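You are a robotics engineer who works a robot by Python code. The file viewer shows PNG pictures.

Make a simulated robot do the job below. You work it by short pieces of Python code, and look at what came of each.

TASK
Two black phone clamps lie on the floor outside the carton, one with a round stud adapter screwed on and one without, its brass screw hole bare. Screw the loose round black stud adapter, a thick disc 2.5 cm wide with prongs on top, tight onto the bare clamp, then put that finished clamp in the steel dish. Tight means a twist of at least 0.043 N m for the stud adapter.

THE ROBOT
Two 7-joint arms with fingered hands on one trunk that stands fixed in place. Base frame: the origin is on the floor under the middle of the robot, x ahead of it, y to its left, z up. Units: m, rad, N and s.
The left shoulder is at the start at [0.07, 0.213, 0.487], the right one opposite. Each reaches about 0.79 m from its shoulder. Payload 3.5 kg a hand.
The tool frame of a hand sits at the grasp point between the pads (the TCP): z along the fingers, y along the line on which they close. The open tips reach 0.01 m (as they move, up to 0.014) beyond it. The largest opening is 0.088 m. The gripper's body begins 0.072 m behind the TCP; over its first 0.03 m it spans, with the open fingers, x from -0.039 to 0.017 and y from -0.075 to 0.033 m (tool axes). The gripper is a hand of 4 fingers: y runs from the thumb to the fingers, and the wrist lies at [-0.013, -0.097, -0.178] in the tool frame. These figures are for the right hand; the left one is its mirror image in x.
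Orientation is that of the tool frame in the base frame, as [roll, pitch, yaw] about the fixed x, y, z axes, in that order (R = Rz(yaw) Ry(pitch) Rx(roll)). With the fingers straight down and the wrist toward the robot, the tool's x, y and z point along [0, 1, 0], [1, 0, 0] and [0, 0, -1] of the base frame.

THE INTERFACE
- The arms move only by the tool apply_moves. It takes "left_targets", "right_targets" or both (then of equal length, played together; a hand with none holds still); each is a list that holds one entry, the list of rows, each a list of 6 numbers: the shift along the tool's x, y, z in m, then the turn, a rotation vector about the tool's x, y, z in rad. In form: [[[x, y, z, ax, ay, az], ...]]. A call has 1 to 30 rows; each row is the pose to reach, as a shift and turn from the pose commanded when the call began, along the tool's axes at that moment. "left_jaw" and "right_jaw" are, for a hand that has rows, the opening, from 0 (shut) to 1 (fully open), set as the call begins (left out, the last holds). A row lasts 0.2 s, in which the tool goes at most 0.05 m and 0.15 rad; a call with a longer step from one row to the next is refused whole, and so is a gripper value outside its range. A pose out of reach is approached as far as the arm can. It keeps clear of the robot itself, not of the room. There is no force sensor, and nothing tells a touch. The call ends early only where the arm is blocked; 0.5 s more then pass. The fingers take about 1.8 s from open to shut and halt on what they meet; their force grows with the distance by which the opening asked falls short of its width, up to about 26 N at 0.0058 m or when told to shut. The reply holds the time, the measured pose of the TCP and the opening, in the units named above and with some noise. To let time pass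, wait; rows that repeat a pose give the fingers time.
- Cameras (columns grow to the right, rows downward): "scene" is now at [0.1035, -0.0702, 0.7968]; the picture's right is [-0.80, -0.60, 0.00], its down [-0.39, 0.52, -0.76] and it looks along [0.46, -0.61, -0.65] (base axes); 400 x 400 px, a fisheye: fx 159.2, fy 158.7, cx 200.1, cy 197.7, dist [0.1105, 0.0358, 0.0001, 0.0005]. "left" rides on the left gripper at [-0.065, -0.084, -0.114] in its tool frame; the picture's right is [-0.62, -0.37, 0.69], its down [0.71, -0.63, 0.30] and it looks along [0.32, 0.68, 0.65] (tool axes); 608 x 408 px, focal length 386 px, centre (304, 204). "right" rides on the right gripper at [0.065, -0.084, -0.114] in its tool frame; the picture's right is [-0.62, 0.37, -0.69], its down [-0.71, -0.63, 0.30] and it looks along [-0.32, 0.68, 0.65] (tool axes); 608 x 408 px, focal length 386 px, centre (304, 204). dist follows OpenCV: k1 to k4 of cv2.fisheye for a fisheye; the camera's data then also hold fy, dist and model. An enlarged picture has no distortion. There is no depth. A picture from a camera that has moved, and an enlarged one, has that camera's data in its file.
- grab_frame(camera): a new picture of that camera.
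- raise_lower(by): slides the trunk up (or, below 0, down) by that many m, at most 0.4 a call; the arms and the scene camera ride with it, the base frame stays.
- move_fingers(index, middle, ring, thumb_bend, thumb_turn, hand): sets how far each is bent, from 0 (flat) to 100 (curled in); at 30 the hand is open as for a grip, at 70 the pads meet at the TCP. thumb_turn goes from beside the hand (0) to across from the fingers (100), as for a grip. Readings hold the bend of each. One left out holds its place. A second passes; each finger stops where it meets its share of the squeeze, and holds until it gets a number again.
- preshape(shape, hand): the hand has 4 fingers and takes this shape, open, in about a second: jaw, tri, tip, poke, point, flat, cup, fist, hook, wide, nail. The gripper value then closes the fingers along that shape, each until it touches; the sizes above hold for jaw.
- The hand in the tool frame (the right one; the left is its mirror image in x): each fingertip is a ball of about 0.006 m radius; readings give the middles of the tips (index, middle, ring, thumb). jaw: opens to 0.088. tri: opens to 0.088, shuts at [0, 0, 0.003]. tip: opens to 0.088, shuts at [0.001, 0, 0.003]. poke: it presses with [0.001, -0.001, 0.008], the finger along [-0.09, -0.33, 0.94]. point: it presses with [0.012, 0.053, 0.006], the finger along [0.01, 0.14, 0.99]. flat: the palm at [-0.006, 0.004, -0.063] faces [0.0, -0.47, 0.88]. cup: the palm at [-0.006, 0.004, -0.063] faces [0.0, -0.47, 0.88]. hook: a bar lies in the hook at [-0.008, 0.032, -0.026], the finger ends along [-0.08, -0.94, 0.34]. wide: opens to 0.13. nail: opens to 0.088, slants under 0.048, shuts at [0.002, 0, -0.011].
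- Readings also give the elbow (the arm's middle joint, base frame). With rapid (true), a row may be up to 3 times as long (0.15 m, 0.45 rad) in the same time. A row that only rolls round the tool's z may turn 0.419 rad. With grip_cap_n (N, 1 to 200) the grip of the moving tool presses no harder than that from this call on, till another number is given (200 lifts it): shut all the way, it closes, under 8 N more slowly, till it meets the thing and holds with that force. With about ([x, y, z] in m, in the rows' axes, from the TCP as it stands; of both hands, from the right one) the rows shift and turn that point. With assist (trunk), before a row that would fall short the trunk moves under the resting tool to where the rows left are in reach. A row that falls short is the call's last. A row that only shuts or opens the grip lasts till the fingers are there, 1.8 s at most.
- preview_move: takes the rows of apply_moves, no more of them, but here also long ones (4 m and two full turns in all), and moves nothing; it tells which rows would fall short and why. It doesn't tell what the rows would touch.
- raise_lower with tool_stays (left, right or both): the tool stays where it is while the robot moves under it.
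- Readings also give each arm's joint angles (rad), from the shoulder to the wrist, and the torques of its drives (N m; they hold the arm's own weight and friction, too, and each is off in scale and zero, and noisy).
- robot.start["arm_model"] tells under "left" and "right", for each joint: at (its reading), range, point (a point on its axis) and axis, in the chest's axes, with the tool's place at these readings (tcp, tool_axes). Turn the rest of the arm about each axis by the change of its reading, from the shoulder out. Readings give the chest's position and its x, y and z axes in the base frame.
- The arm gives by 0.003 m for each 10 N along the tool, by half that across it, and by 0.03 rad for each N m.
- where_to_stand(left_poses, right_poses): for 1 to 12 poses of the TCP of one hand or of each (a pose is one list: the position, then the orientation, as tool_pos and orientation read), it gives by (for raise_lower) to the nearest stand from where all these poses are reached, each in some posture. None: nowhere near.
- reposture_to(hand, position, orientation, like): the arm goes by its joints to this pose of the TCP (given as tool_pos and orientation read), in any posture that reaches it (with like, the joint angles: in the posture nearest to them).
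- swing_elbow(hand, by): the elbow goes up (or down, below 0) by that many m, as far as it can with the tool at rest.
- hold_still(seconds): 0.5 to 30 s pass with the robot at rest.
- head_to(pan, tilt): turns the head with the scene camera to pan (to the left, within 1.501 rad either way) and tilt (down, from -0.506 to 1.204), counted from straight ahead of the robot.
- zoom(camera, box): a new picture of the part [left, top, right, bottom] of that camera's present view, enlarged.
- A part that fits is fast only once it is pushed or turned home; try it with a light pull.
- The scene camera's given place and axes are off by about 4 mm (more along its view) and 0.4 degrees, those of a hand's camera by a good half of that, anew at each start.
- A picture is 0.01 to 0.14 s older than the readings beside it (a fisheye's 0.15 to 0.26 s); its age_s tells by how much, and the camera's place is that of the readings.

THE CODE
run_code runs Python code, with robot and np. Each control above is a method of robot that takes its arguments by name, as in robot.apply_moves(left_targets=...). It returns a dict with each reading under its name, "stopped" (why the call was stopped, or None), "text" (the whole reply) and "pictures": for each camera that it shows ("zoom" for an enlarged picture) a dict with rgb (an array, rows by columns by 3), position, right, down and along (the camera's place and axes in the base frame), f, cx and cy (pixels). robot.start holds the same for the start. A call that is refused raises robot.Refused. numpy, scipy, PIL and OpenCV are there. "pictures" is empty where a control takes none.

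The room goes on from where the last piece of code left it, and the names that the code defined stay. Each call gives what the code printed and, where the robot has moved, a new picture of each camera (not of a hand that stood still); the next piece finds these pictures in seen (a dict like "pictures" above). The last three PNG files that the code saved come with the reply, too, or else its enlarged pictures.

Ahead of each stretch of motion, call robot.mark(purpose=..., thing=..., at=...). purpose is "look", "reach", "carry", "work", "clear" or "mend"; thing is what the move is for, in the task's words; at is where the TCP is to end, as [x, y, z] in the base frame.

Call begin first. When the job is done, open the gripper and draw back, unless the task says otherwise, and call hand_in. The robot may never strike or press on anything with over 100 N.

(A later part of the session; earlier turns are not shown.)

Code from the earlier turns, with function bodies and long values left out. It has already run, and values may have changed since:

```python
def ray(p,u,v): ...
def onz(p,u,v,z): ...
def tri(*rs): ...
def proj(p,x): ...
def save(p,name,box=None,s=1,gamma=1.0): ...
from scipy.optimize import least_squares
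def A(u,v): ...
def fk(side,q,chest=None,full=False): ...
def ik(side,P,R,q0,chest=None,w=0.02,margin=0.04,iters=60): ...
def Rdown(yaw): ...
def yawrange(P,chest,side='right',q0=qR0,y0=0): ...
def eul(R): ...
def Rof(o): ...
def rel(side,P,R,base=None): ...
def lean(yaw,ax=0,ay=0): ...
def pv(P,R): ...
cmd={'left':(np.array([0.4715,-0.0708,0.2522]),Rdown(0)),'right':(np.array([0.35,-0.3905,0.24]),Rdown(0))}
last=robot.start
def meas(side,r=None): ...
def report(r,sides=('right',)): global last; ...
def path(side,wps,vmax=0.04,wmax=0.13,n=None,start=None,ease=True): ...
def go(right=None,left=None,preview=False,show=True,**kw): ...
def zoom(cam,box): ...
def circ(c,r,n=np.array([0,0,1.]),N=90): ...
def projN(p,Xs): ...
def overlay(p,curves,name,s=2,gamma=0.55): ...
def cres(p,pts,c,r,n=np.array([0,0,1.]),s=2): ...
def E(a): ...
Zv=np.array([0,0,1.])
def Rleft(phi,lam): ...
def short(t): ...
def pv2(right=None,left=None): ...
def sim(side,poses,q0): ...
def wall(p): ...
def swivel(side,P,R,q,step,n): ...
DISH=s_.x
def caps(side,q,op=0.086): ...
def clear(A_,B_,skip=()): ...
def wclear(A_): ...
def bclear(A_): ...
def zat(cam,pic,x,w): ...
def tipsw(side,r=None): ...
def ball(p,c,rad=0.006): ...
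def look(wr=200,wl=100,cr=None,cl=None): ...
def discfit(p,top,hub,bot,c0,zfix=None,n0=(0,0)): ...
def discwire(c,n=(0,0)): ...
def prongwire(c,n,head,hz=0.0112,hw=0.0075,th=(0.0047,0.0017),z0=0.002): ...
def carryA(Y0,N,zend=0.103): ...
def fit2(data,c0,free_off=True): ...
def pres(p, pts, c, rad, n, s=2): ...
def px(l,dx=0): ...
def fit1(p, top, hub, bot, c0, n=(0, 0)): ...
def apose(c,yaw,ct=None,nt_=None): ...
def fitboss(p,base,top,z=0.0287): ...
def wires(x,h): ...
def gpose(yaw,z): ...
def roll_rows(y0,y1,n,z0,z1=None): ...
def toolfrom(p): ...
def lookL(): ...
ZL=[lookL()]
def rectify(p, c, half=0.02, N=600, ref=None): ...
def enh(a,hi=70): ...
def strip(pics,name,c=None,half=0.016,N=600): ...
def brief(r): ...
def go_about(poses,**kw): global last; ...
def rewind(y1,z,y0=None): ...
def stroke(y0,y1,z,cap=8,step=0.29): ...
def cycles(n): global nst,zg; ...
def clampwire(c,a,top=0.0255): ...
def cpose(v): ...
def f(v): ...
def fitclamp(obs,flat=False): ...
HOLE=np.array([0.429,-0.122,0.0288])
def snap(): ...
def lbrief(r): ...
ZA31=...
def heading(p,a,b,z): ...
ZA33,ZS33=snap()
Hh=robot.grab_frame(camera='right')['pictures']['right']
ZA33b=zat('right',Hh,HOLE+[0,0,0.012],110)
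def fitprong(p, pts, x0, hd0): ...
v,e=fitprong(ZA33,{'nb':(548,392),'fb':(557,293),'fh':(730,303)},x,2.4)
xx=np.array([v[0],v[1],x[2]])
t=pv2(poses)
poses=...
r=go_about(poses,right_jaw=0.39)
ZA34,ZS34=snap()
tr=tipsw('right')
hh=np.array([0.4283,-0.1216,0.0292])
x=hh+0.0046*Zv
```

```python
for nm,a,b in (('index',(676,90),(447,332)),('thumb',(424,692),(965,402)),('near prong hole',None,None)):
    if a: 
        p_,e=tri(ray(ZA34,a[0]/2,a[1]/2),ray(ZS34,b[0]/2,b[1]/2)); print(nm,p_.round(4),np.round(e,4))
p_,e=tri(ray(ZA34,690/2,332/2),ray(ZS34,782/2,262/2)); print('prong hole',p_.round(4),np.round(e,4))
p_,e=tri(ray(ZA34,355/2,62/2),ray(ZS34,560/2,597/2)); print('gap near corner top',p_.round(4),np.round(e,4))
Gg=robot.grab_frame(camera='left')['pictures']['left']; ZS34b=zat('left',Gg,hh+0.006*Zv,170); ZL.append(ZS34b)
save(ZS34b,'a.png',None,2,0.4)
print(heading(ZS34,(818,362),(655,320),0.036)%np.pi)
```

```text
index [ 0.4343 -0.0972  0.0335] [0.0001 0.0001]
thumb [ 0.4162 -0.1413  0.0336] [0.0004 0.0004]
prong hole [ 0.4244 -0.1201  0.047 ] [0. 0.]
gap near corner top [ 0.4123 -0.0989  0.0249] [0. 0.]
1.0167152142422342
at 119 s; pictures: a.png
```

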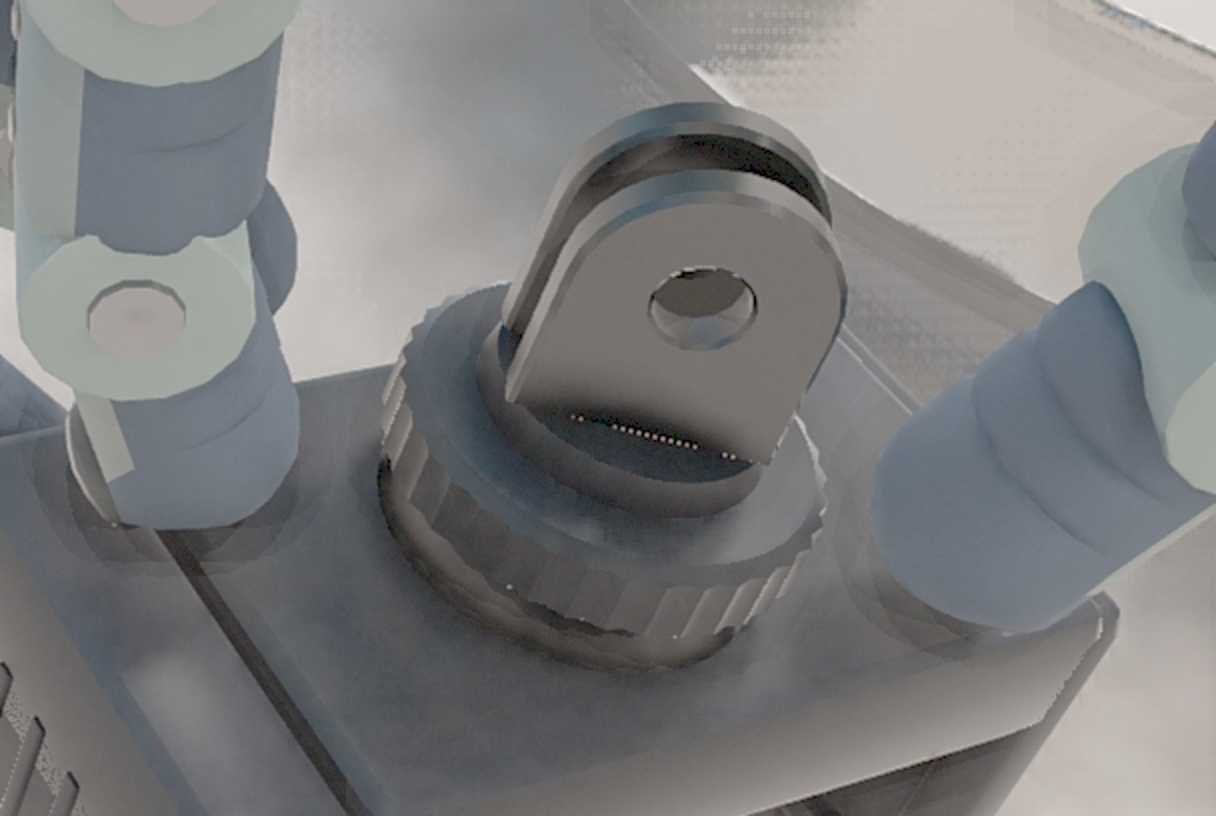

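```python
Pc,Rc=cmd['right']; cg=np.array([0.0,-0.0015,0.0]); cc=Pc+Rc@cg
r=go_about([cmd['right']]*2,right_jaw=0.0,grip_cap_n=10); lbrief(r); R35=r
def lookL2(): return zat('left',robot.grab_frame(camera='left')['pictures']['left'],hh+0.006*Zv,170)
ZS35=lookL2()
r=go_about([(cc-Rdown(y)@cg,Rdown(y)) for y in (0.96,0.85,0.75)]); lbrief(r); R36=r
ZS36=lookL2(); ZA36,ZS36w=snap()
save(ZS35,'a.png',None,2,0.4); save(ZS36,'b.png',None,2,0.4); overlay(ZS36w,clampwire(hh,1.57),'c.png',gamma=0.45)
```

```text
t 120.2 None err [-0.1  0.4  1.2] yawerr 0.0022 open 0.0158 tips [[0.0077, 0.0122], [-0.0073, 0.0135], [-0.0008, -0.0184]] tau7 0.02 chest 0.4531 Lopen 0.0262
   left err [-1.   0.6  0.1] open 0.0262 [[0.0, 0.016, 0.0029], [0.0004, -0.0224, 0.003]] tauL [12.81, -0.56, 1.45, -0.2, -1.04, 0.3, -0.1] tauR [13.92, 0.62, -0.12, -1.25, -0.84, 0.22, 0.02]
  t 121.3 None err [-0.4  0.7  1.2] yawerr 0.0032 open 0.0156 tips [[0.0077, 0.0122], [-0.0073, 0.0135], [-0.0023, -0.0191]] tau7 -0.06 chest 0.4529 Lopen 0.0262
   left err [-0.7  0.5  0.3] open 0.0262 [[0.0003, 0.0185, 0.0035], [-0.0001, -0.0215, 0.0018]] tauL [12.4, -1.34, 1.17, 0.25, -0.9, 0.13, -0.14] tauR [13.35, 1.12, -0.68, -1.37, -0.41, 0.61, -0.06]
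at 121 s; pictures: scene, right, a.png, b.png, c.png
```

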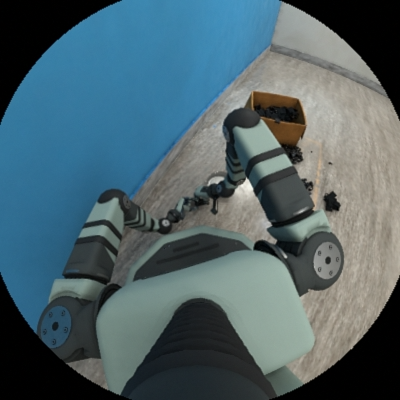

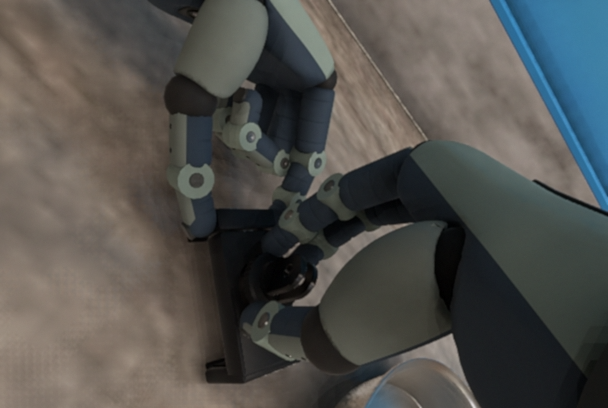

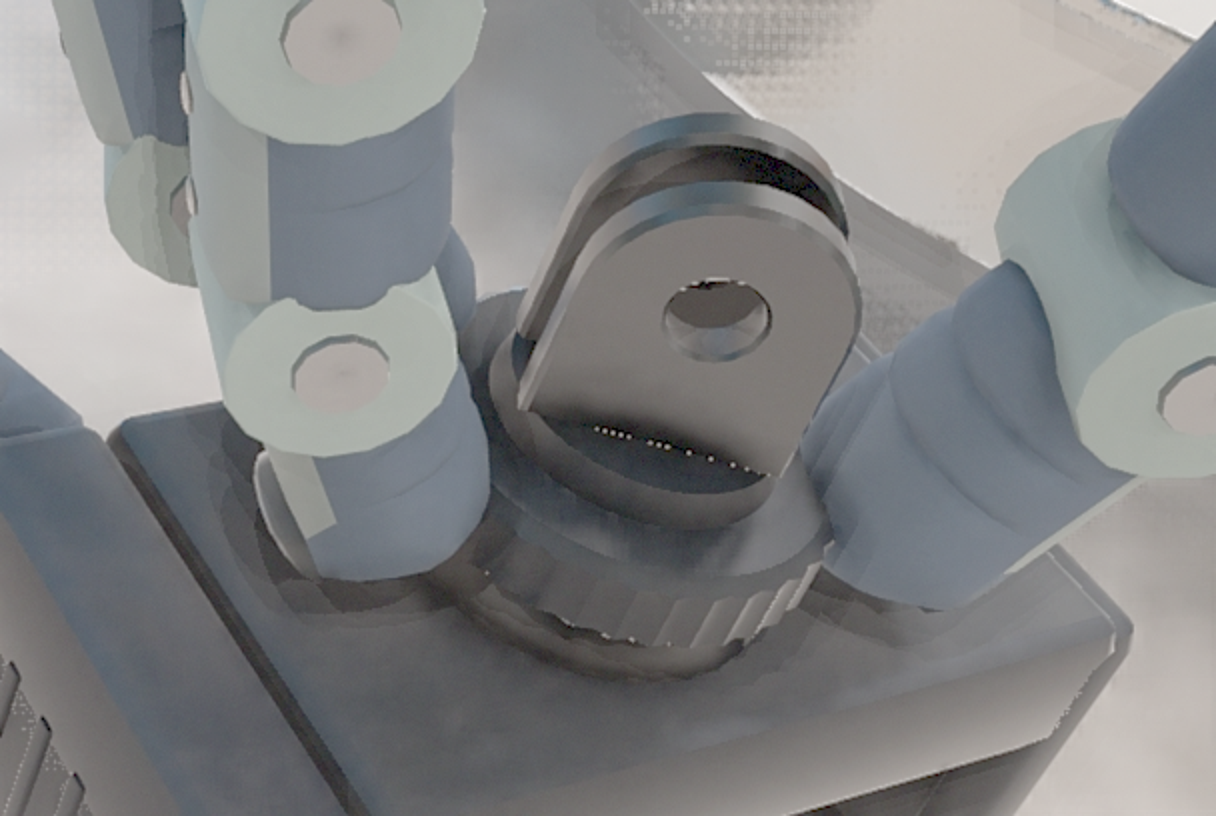

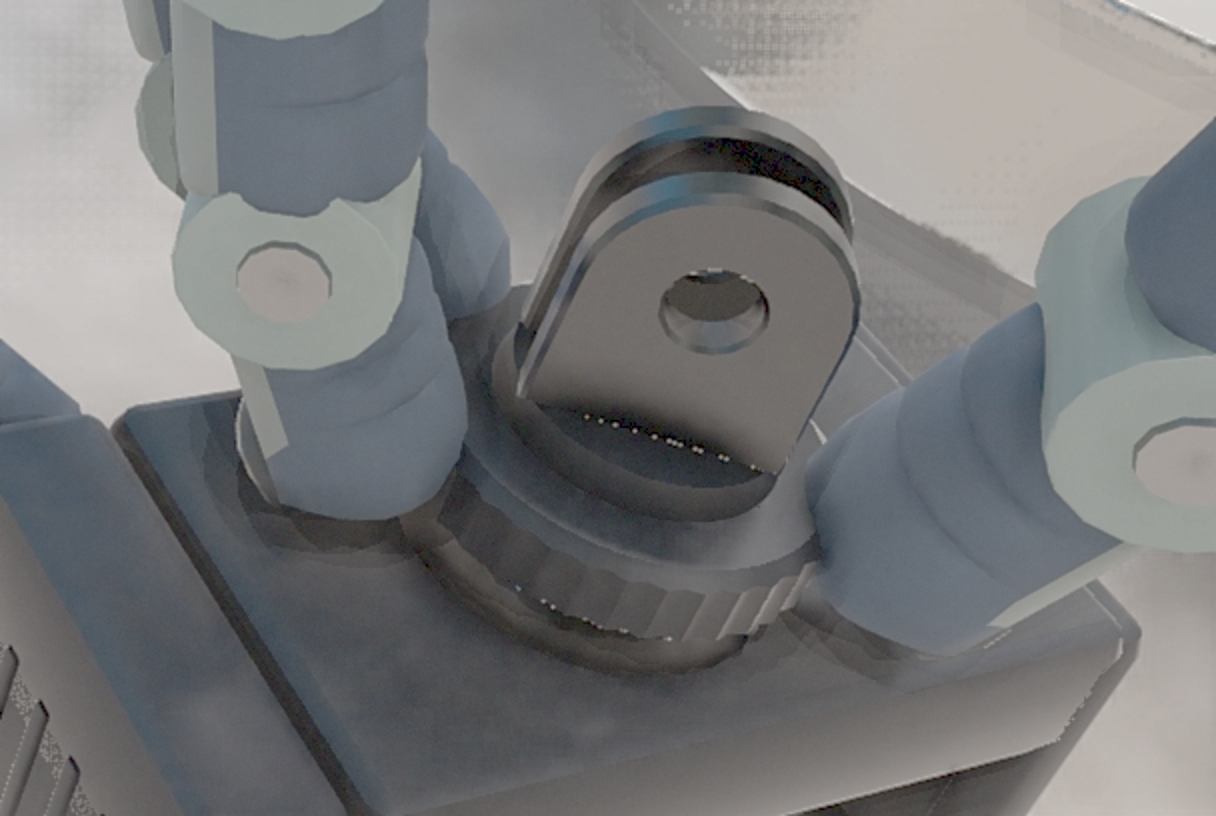

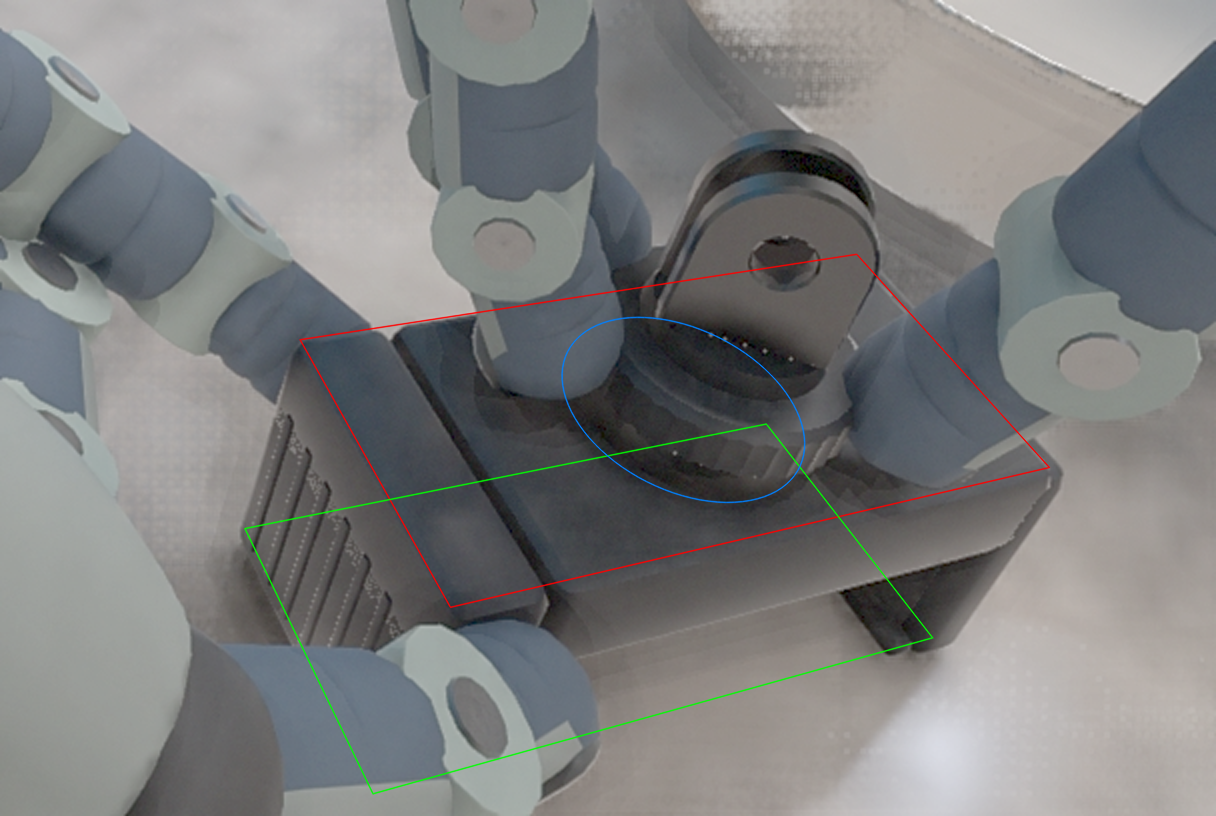

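```python
r=go_about([cmd['right']]+[(cc-Rdown(y)@cg,Rdown(y)) for y in (0.68,0.59,0.5)],right_jaw=0.0,grip_cap_n=18); lbrief(r); R37=r
ZS37=lookL2(); ZA37,ZS37w=snap()
save(ZS37,'b.png',None,2,0.4); overlay(ZS37w,clampwire(hh,1.57),'c.png',gamma=0.45); save(ZA37,'a.png',None,2,0.45)
```

```text
t 122.6 None err [-0.6  0.4  0.6] yawerr 0.0012 open 0.0125 tips [[0.007, 0.0112], [-0.0066, 0.0126], [-0.0028, -0.0178]] tau7 -0.02 chest 0.4529 Lopen 0.0268
   left err [-0.7  0.3  0.3] open 0.0268 [[0.0003, 0.0185, 0.0035], [0.0007, -0.0205, 0.0026]] tauL [12.09, -0.91, 0.78, 0.5, -0.81, 0.06, -0.17] tauR [13.95, 0.62, -0.38, -1.57, -0.15, 0.74, -0.02]
at 123 s; pictures: scene, right, b.png, c.png, a.png
```

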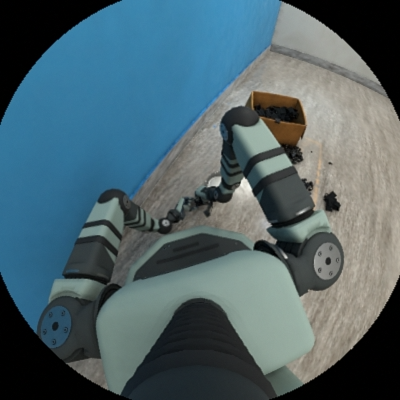

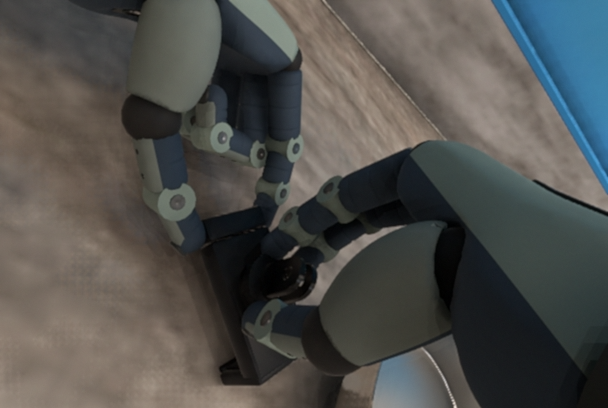

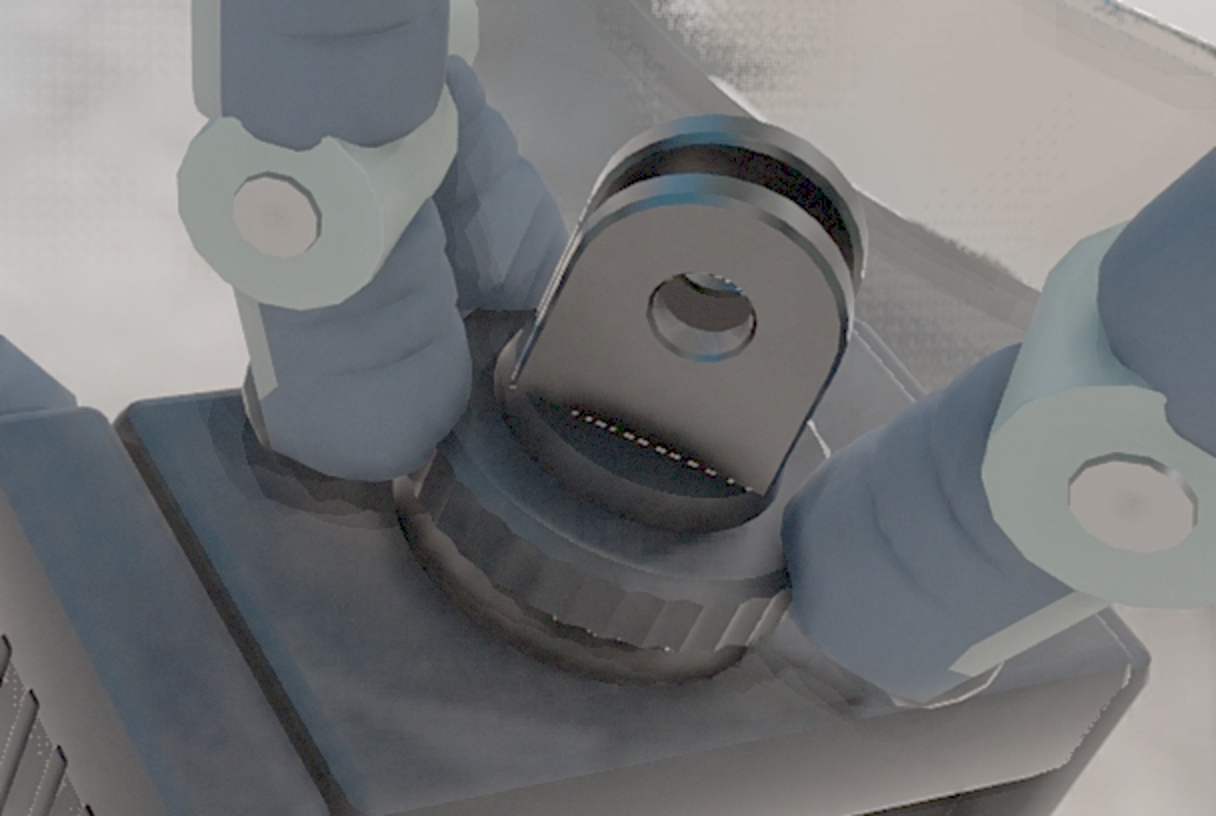

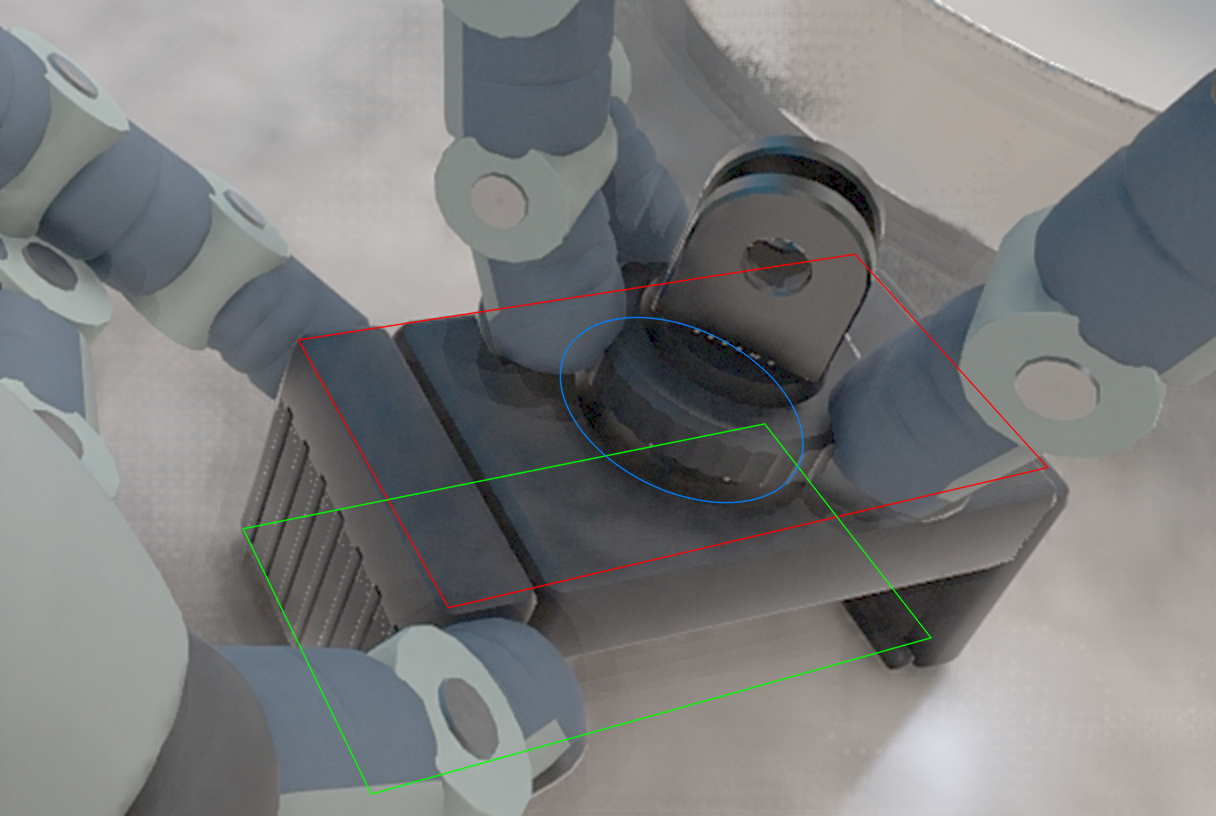

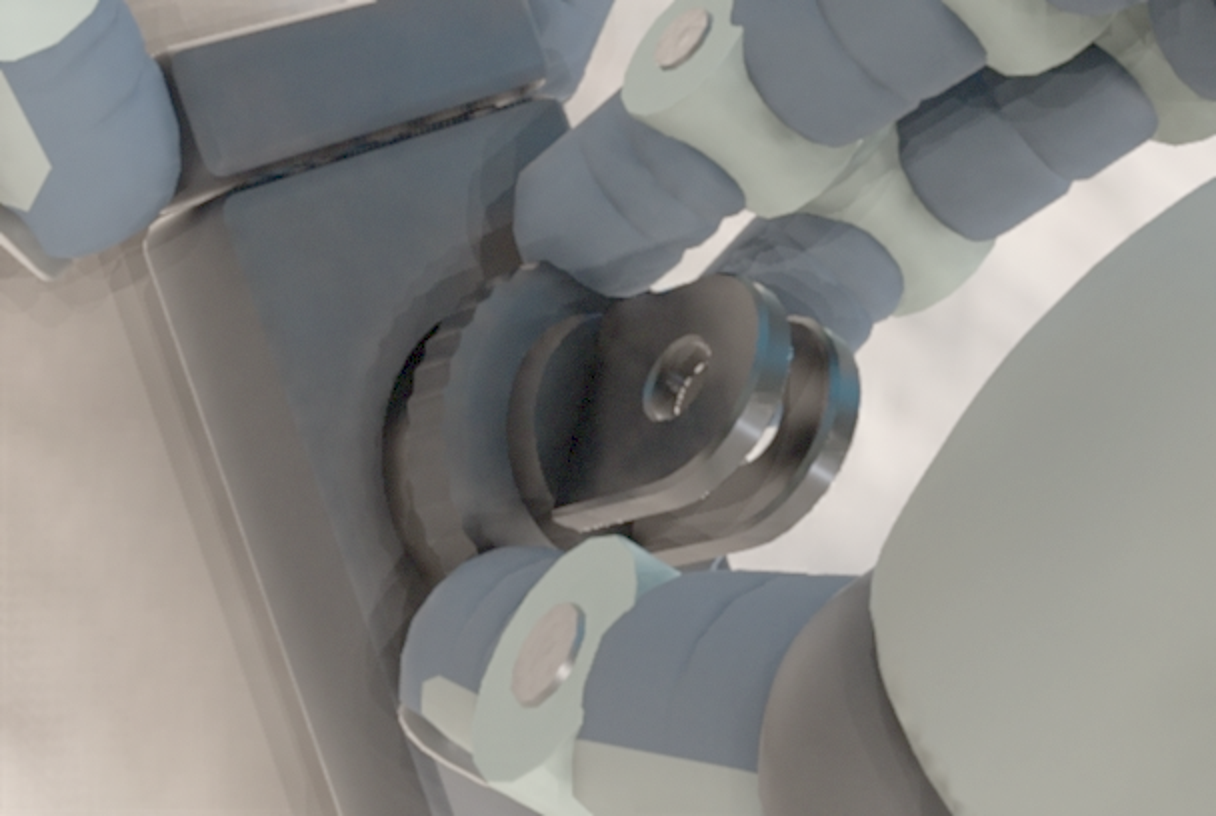

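```python
def phead(p,a,b): return (heading(p,b,a,0.0365)+np.pi/2)%np.pi
print([round(phead(p_,a,b),3) for p_,a,b in ((ZS34b,(508,402),(770,463)),(ZS35,(520,408),(778,477)),(ZS36,(520,397),(778,473)),(ZS37,(510,390),(765,493)))])
print([round(heading(p_,b,a,0.0255)%np.pi,3) for p_,a,b in ((ZS35,(1125,622),(365,822)),(ZS36,(1135,628),(372,822)),(ZS37,(1143,658),(350,820)))])
poses=[cmd['right']]+[(cc-Rdown(y)@cg,Rdown(y)) for y in (0.62,0.9,1.15)]
r=go_about(poses,right_jaw=0.37); lbrief(r); ZS38=lookL2(); R38=r
r=go_about([cmd['right']]*2+[(cc-Rdown(y)@cg,Rdown(y)) for y in (1.08,0.97,0.86,0.75)],right_jaw=0.0,grip_cap_n=18); lbrief(r); R39=r
ZS39=lookL2(); ZA39,ZS39w=snap()
save(ZS38,'a.png',None,2,0.4); save(ZS39,'b.png',None,2,0.4); overlay(ZS39w,clampwire(hh,1.57),'c.png',gamma=0.45)
```

```text
[np.float64(2.624), np.float64(2.572), np.float64(2.532), np.float64(2.372)]
[np.float64(1.595), np.float64(1.585), np.float64(1.539)]
  t 124.9 None err [ 0.3 -0.6  0.7] yawerr 0.0032 open 0.0339 tips [[0.0071, 0.0217], [-0.0074, 0.0215], [0.0, -0.0235]] tau7 0.03 chest 0.4529 Lopen 0.0262
   left err [-0.8  0.9  0.2] open 0.0262 [[0.0003, 0.0185, 0.0035], [-0.0001, -0.0208, 0.0034]] tauL [12.23, -1.42, 1.39, -0.34, -1.14, 0.19, -0.14] tauR [13.41, 0.63, -0.07, -1.7, -1.07, 0.22, 0.03]
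  t 127.2 None err [-0.7  0.2  1. ] yawerr 0.0082 open 0.015 tips [[0.0074, 0.0111], [-0.0082, 0.0131], [-0.0043, -0.0169]] tau7 0.01 chest 0.4529 Lopen 0.0261
   left err [-0.1  0.1  0.6] open 0.0261 [[0.0, 0.0188, 0.0031], [-0.0002, -0.0203, 0.0021]] tauL [11.33, -1.32, 0.89, 0.74, -0.88, -0.05, -0.13] tauR [14.02, 1.54, -1.03, -2.11, 0.1, 0.88, 0.01]
at 127 s; pictures: scene, right, a.png, b.png, c.png
```

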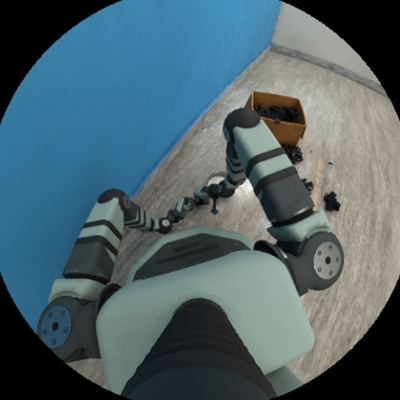

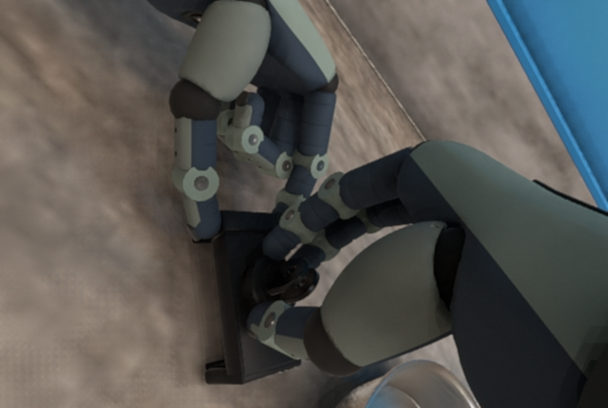

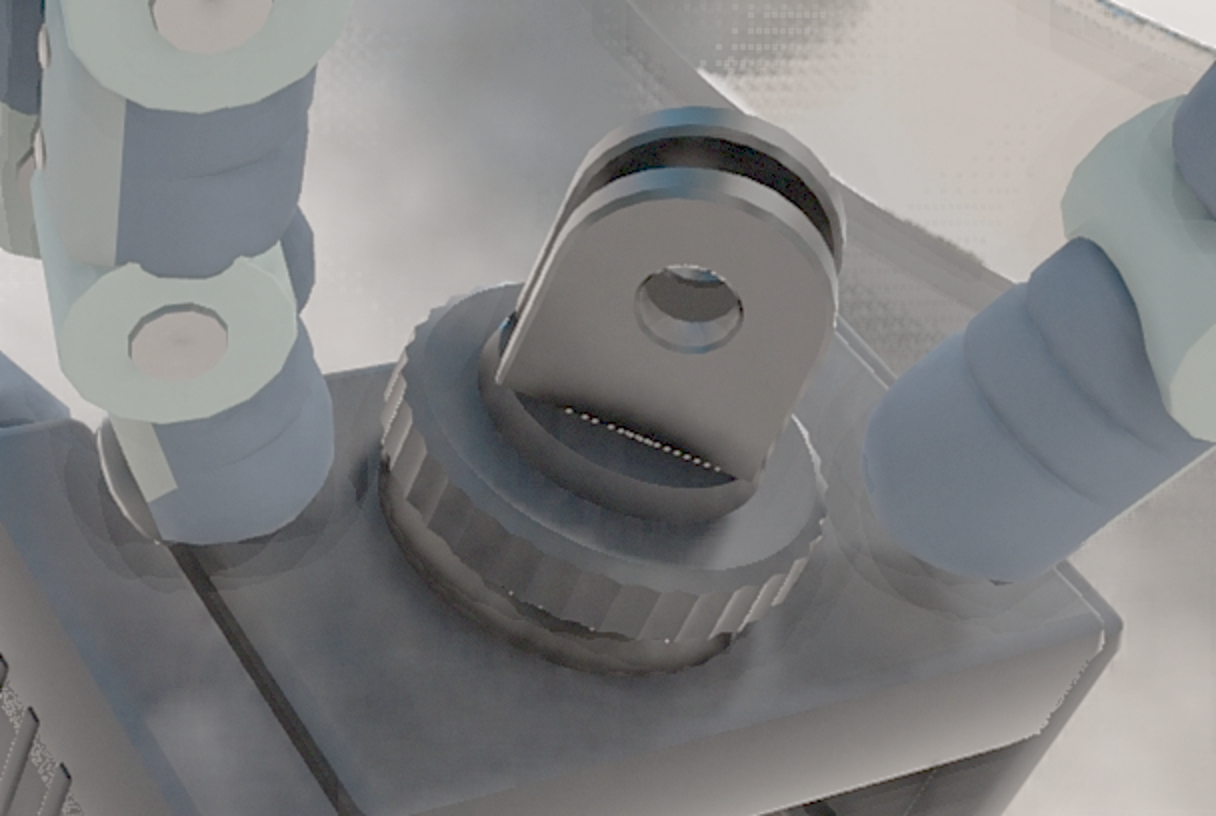

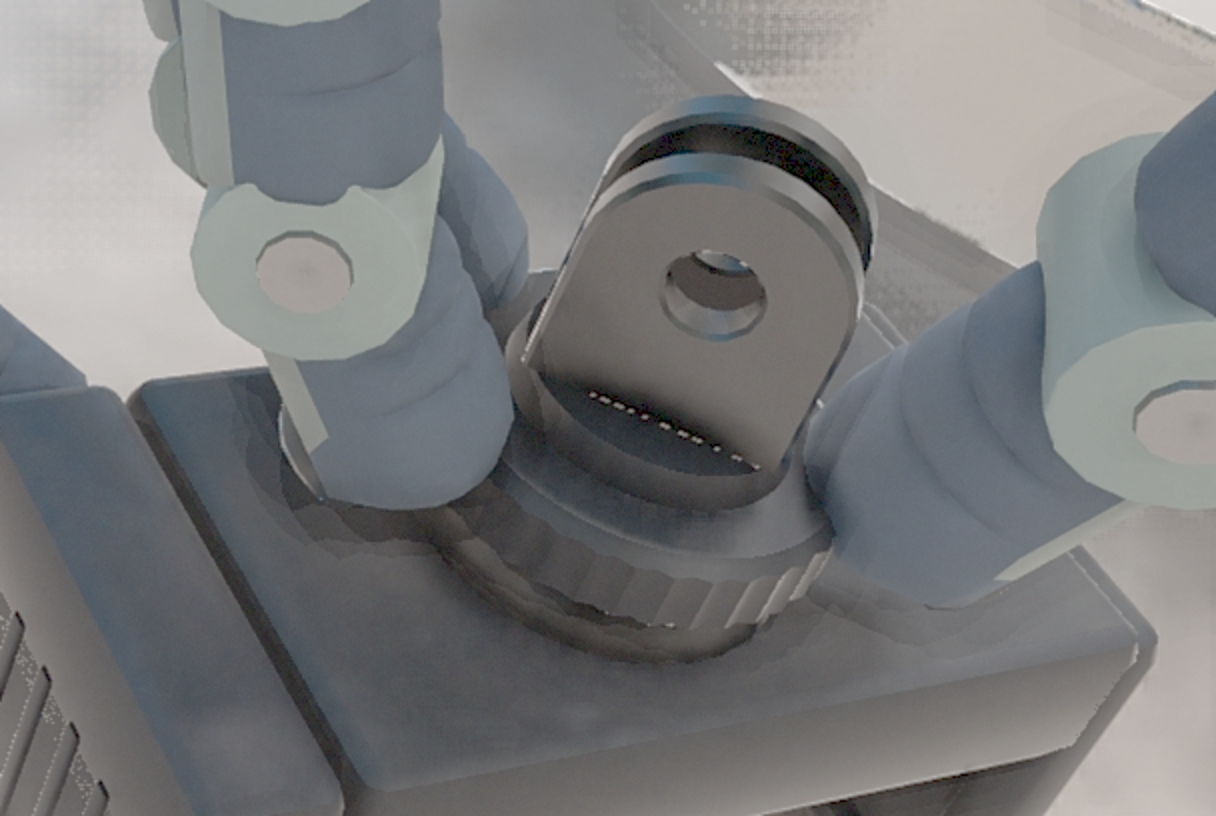

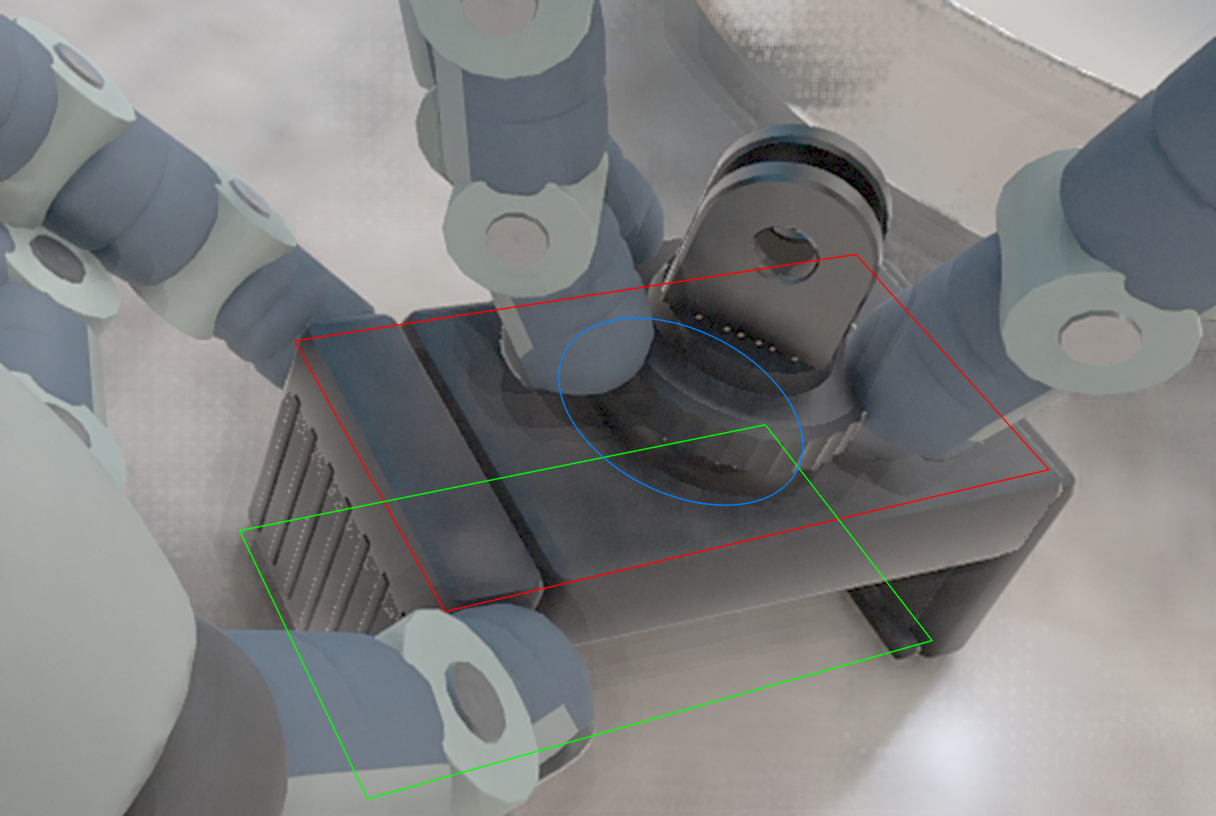

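```python
S=robot.grab_frame(camera='scene')['pictures']['scene']
G=robot.grab_frame(camera='left')['pictures']['left']; H=robot.grab_frame(camera='right')['pictures']['right']
save(S,'s.png',None,2,0.8); save(G,'l.png',None,2,0.7); save(H,'r.png',None,2,0.7)
print(DISH, cg, cc)
```

```text
[ 0.49041959 -0.2483708   0.0459403   0.07465738] [ 0.     -0.0015  0.    ] [ 0.42764172 -0.12214467  0.039     ]
at 127 s; pictures: s.png, l.png, r.png
```

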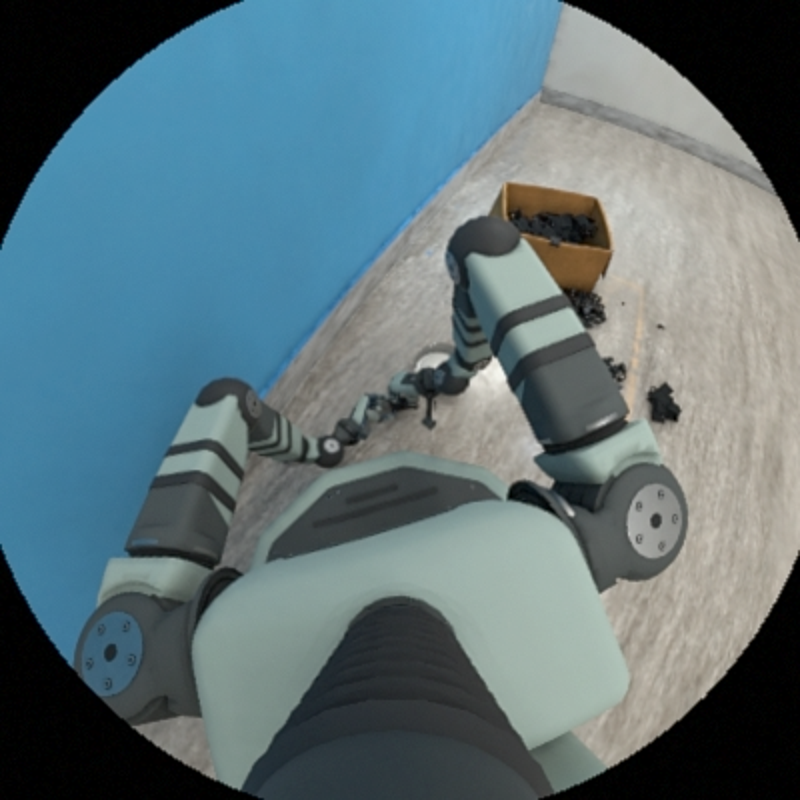

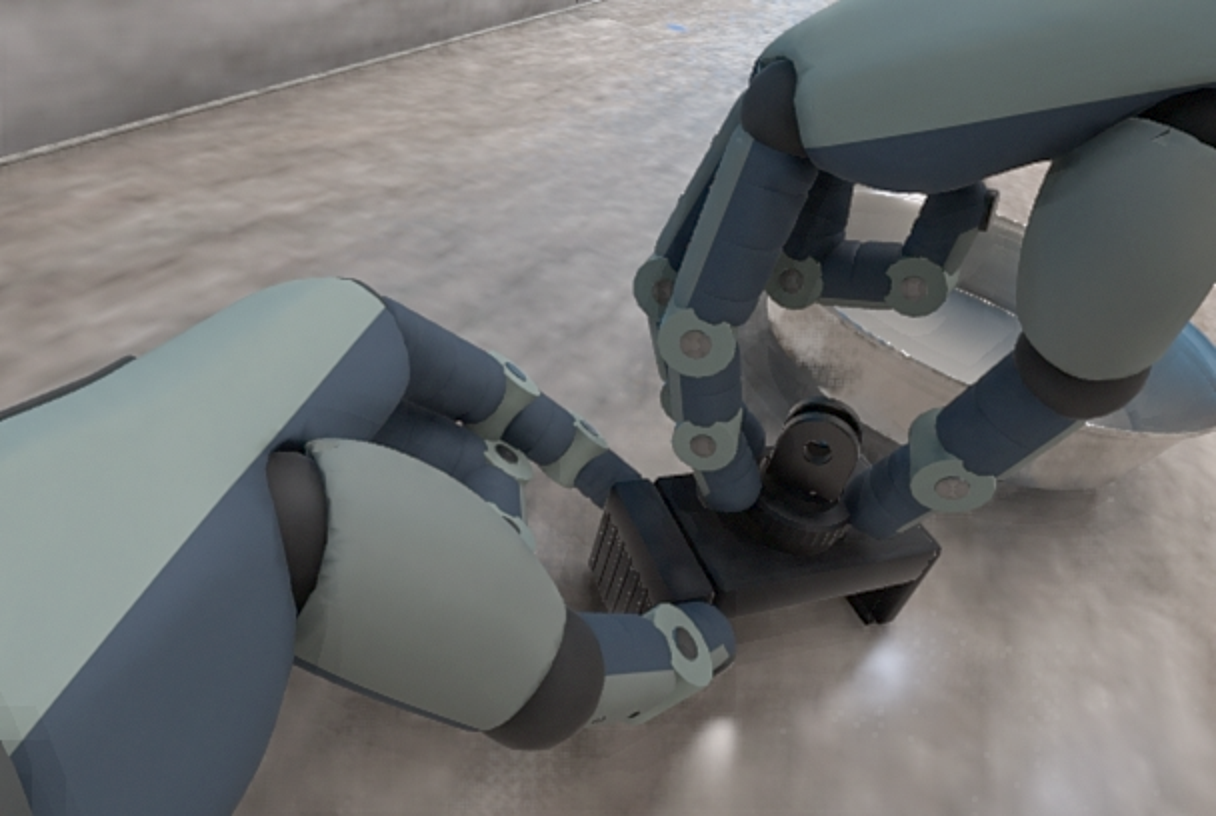

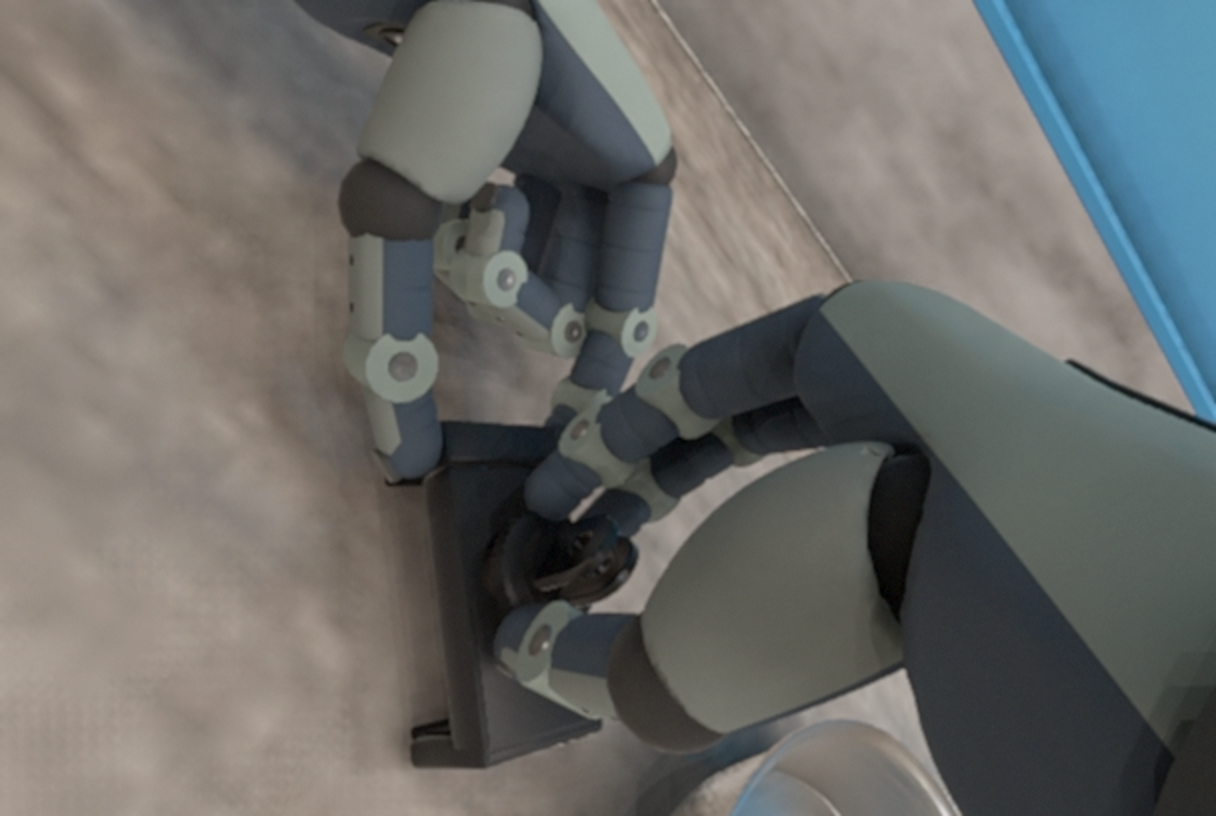

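```python
zl=zoom('left',[330,180,480,300]); zr=zoom('right',[210,220,360,350])
save(zl,'zl.png',None,2,0.55); save(zr,'zr.png',None,2,0.55)
p,R=meas('right')
for t in last['right_fingertips']: print((p+R@np.array(t)).round(4))
p,R=meas('left')
for t in last['left_fingertips']: print('L',(p+R@np.array(t)).round(4))
```

```text
[ 0.431  -0.1079  0.0371]
[ 0.4431 -0.1178  0.0371]
[ 0.438  -0.1404  0.0932]
[ 0.4187 -0.1356  0.0382]
L [ 0.4463 -0.0947  0.0213]
L [ 0.4268 -0.0452  0.04  ]
L [ 0.4253 -0.033   0.0303]
L [ 0.4073 -0.0931  0.022 ]
at 127 s; pictures: zl.png, zr.png
```

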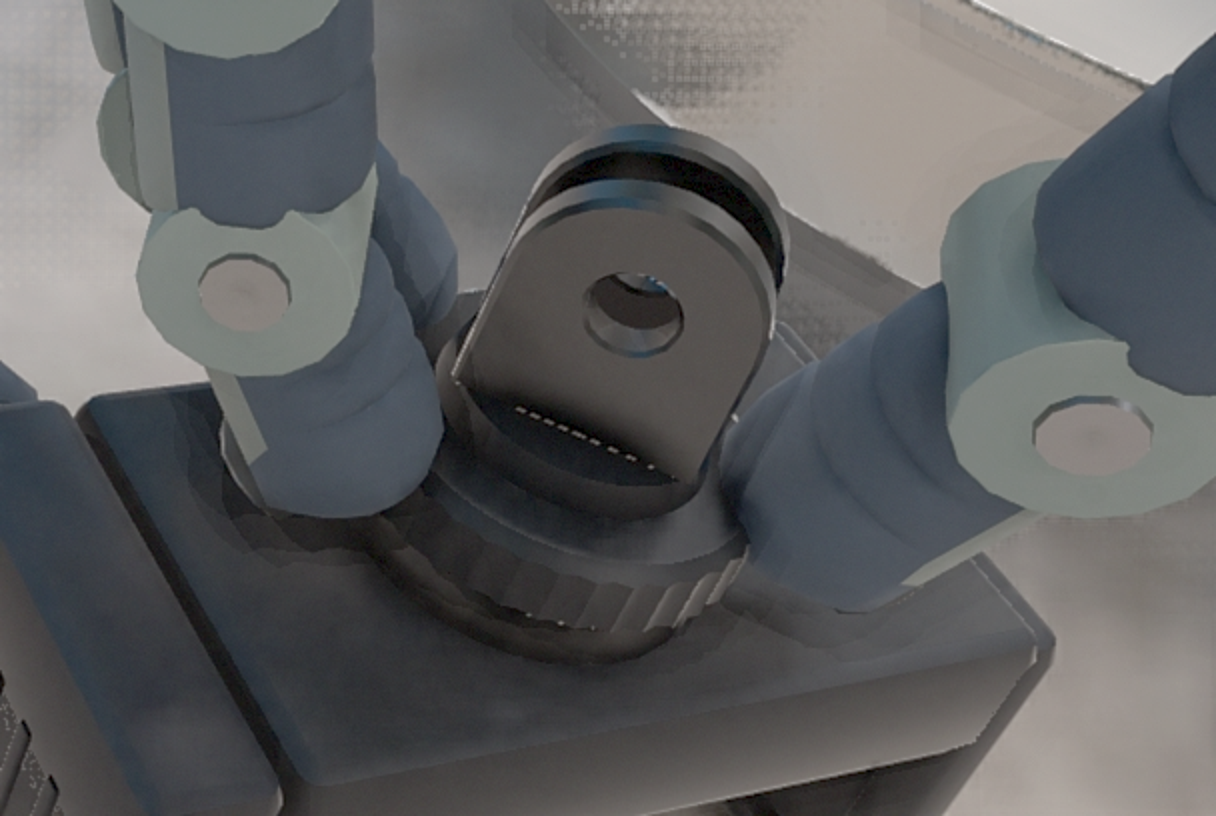

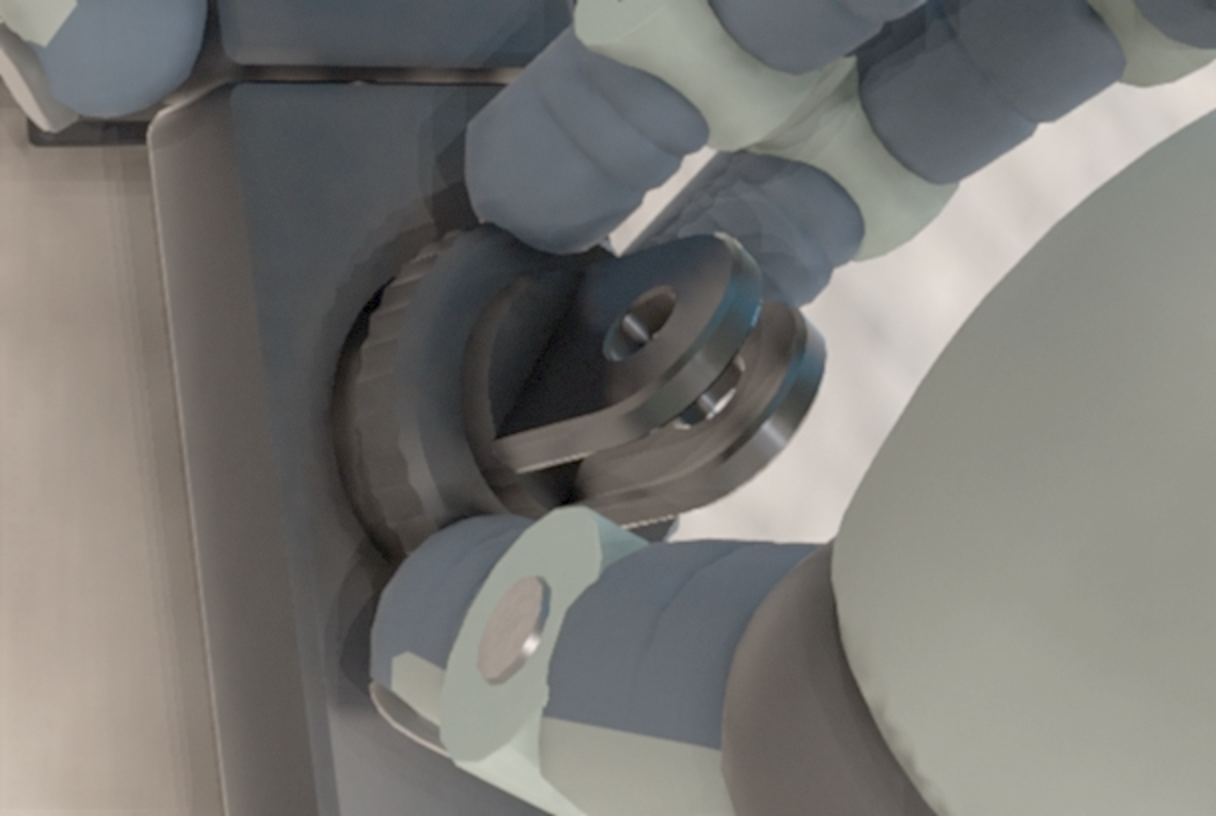

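```python
chest=np.array(last['chest position'])
PL,RL=cmd['left']
Lw=[(PL+np.array([0.0004,0.020,0.012]),RL),(np.array([0.429,-0.031,0.073]),Rleft(np.radians(89),np.radians(61)-0.17))]
Lp=[cmd['left']]+path('left',Lw,vmax=0.02)
print(len(Lp)); print(pv2(left=Lp))
```

```text
6
every row is in reach
at 127 s; pictures: scene
```

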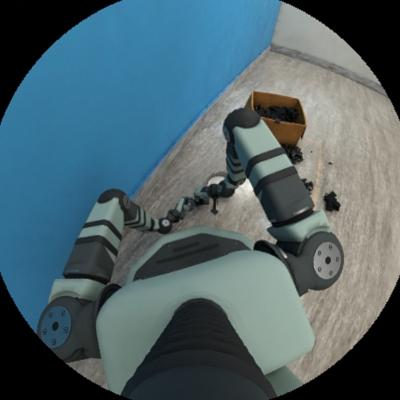

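```python
qL=last['left_joint angles']; qR=last['right_joint angles']
CR=caps('right',np.array(qR),0.02)
for q,e,pts in sim('left',Lp,qL):
    A_=caps('left',q,0.046); print(q.round(2),np.round(e,4),wclear(A_),clear(A_,CR),'elbow',pts[3].round(3))
print()
PR,RR=cmd['right']
tgt=np.array([DISH[0],DISH[1],0.0])
for yaw in (0.75,0.4,0.0):
    Rt=Rdown(yaw)
    wp=[(PR+[0,0,0.045],RR),(np.array([0.452,-0.170,0.112]),Rdown(0.75+(yaw-0.75)*0.4)),(tgt+[0,0,0.10],Rt),(tgt+[0,0,0.045],Rt)]
    pp=path('right',wp,vmax=0.025)
    o=sim('right',pp,qR)
    print(yaw,len(pp),[ (wclear(caps('right',q,0.02))) for q,e,pts in o[::4]],o[-1][0].round(2),o[-1][2][3].round(3), pv2(right=pp))
```

```text
[ 1.32 -0.17  0.09  1.42 -0.97  0.81 -0.03] 0.0 (np.float64(0.075), 'up') (-0.001, ('f1', 'f1')) elbow [0.343 0.163 0.352]
[ 1.34 -0.15  0.06  1.46 -1.02  0.81 -0.06] 0.0 (np.float64(0.069), 'up') (0.003, ('f1', 'f1')) elbow [0.346 0.168 0.358]
[ 1.39 -0.14  0.04  1.53 -1.05  0.82 -0.09] 0.0 (np.float64(0.062), 'up') (0.01, ('f1', 'f1')) elbow [0.351 0.173 0.372]
[ 1.47 -0.13  0.02  1.64 -1.03  0.83 -0.11] 0.0 (np.float64(0.057), 'up') (0.016, ('f1', 'f2')) elbow [0.357 0.175 0.395]
[ 1.55 -0.13  0.02  1.73 -1.01  0.84 -0.12] 0.0 (np.float64(0.053), 'up') (0.023, ('f1', 'f2')) elbow [0.361 0.175 0.418]
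[ 1.61 -0.13  0.01  1.8  -0.98  0.85 -0.11] 0.0 (np.float64(0.052), 'up') (0.029, ('f1', 'f2')) elbow [0.363 0.175 0.437]

0.75 12 [(np.float64(0.213), 'f2'), (np.float64(0.229), 'f2'), (np.float64(0.259), 'f2')] [ 1.79  0.22 -0.32  1.6  -0.8   0.18 -0.98] [ 0.355 -0.284  0.489] every row is in reach
0.4 12 [(np.float64(0.213), 'f2'), (np.float64(0.23), 'f2'), (np.float64(0.263), 'f2')] [ 1.84  0.16 -0.27  1.75 -0.61  0.43 -0.67] [ 0.357 -0.265  0.502] every row is in reach
0.0 12 [(np.float64(0.213), 'f2'), (np.float64(0.232), 'f2'), (np.float64(0.273), 'f2')] [ 1.87  0.03 -0.18  1.85 -0.22  0.62 -0.1 ] [ 0.359 -0.227  0.513] every row is in reach
at 127 s; pictures: scene
```

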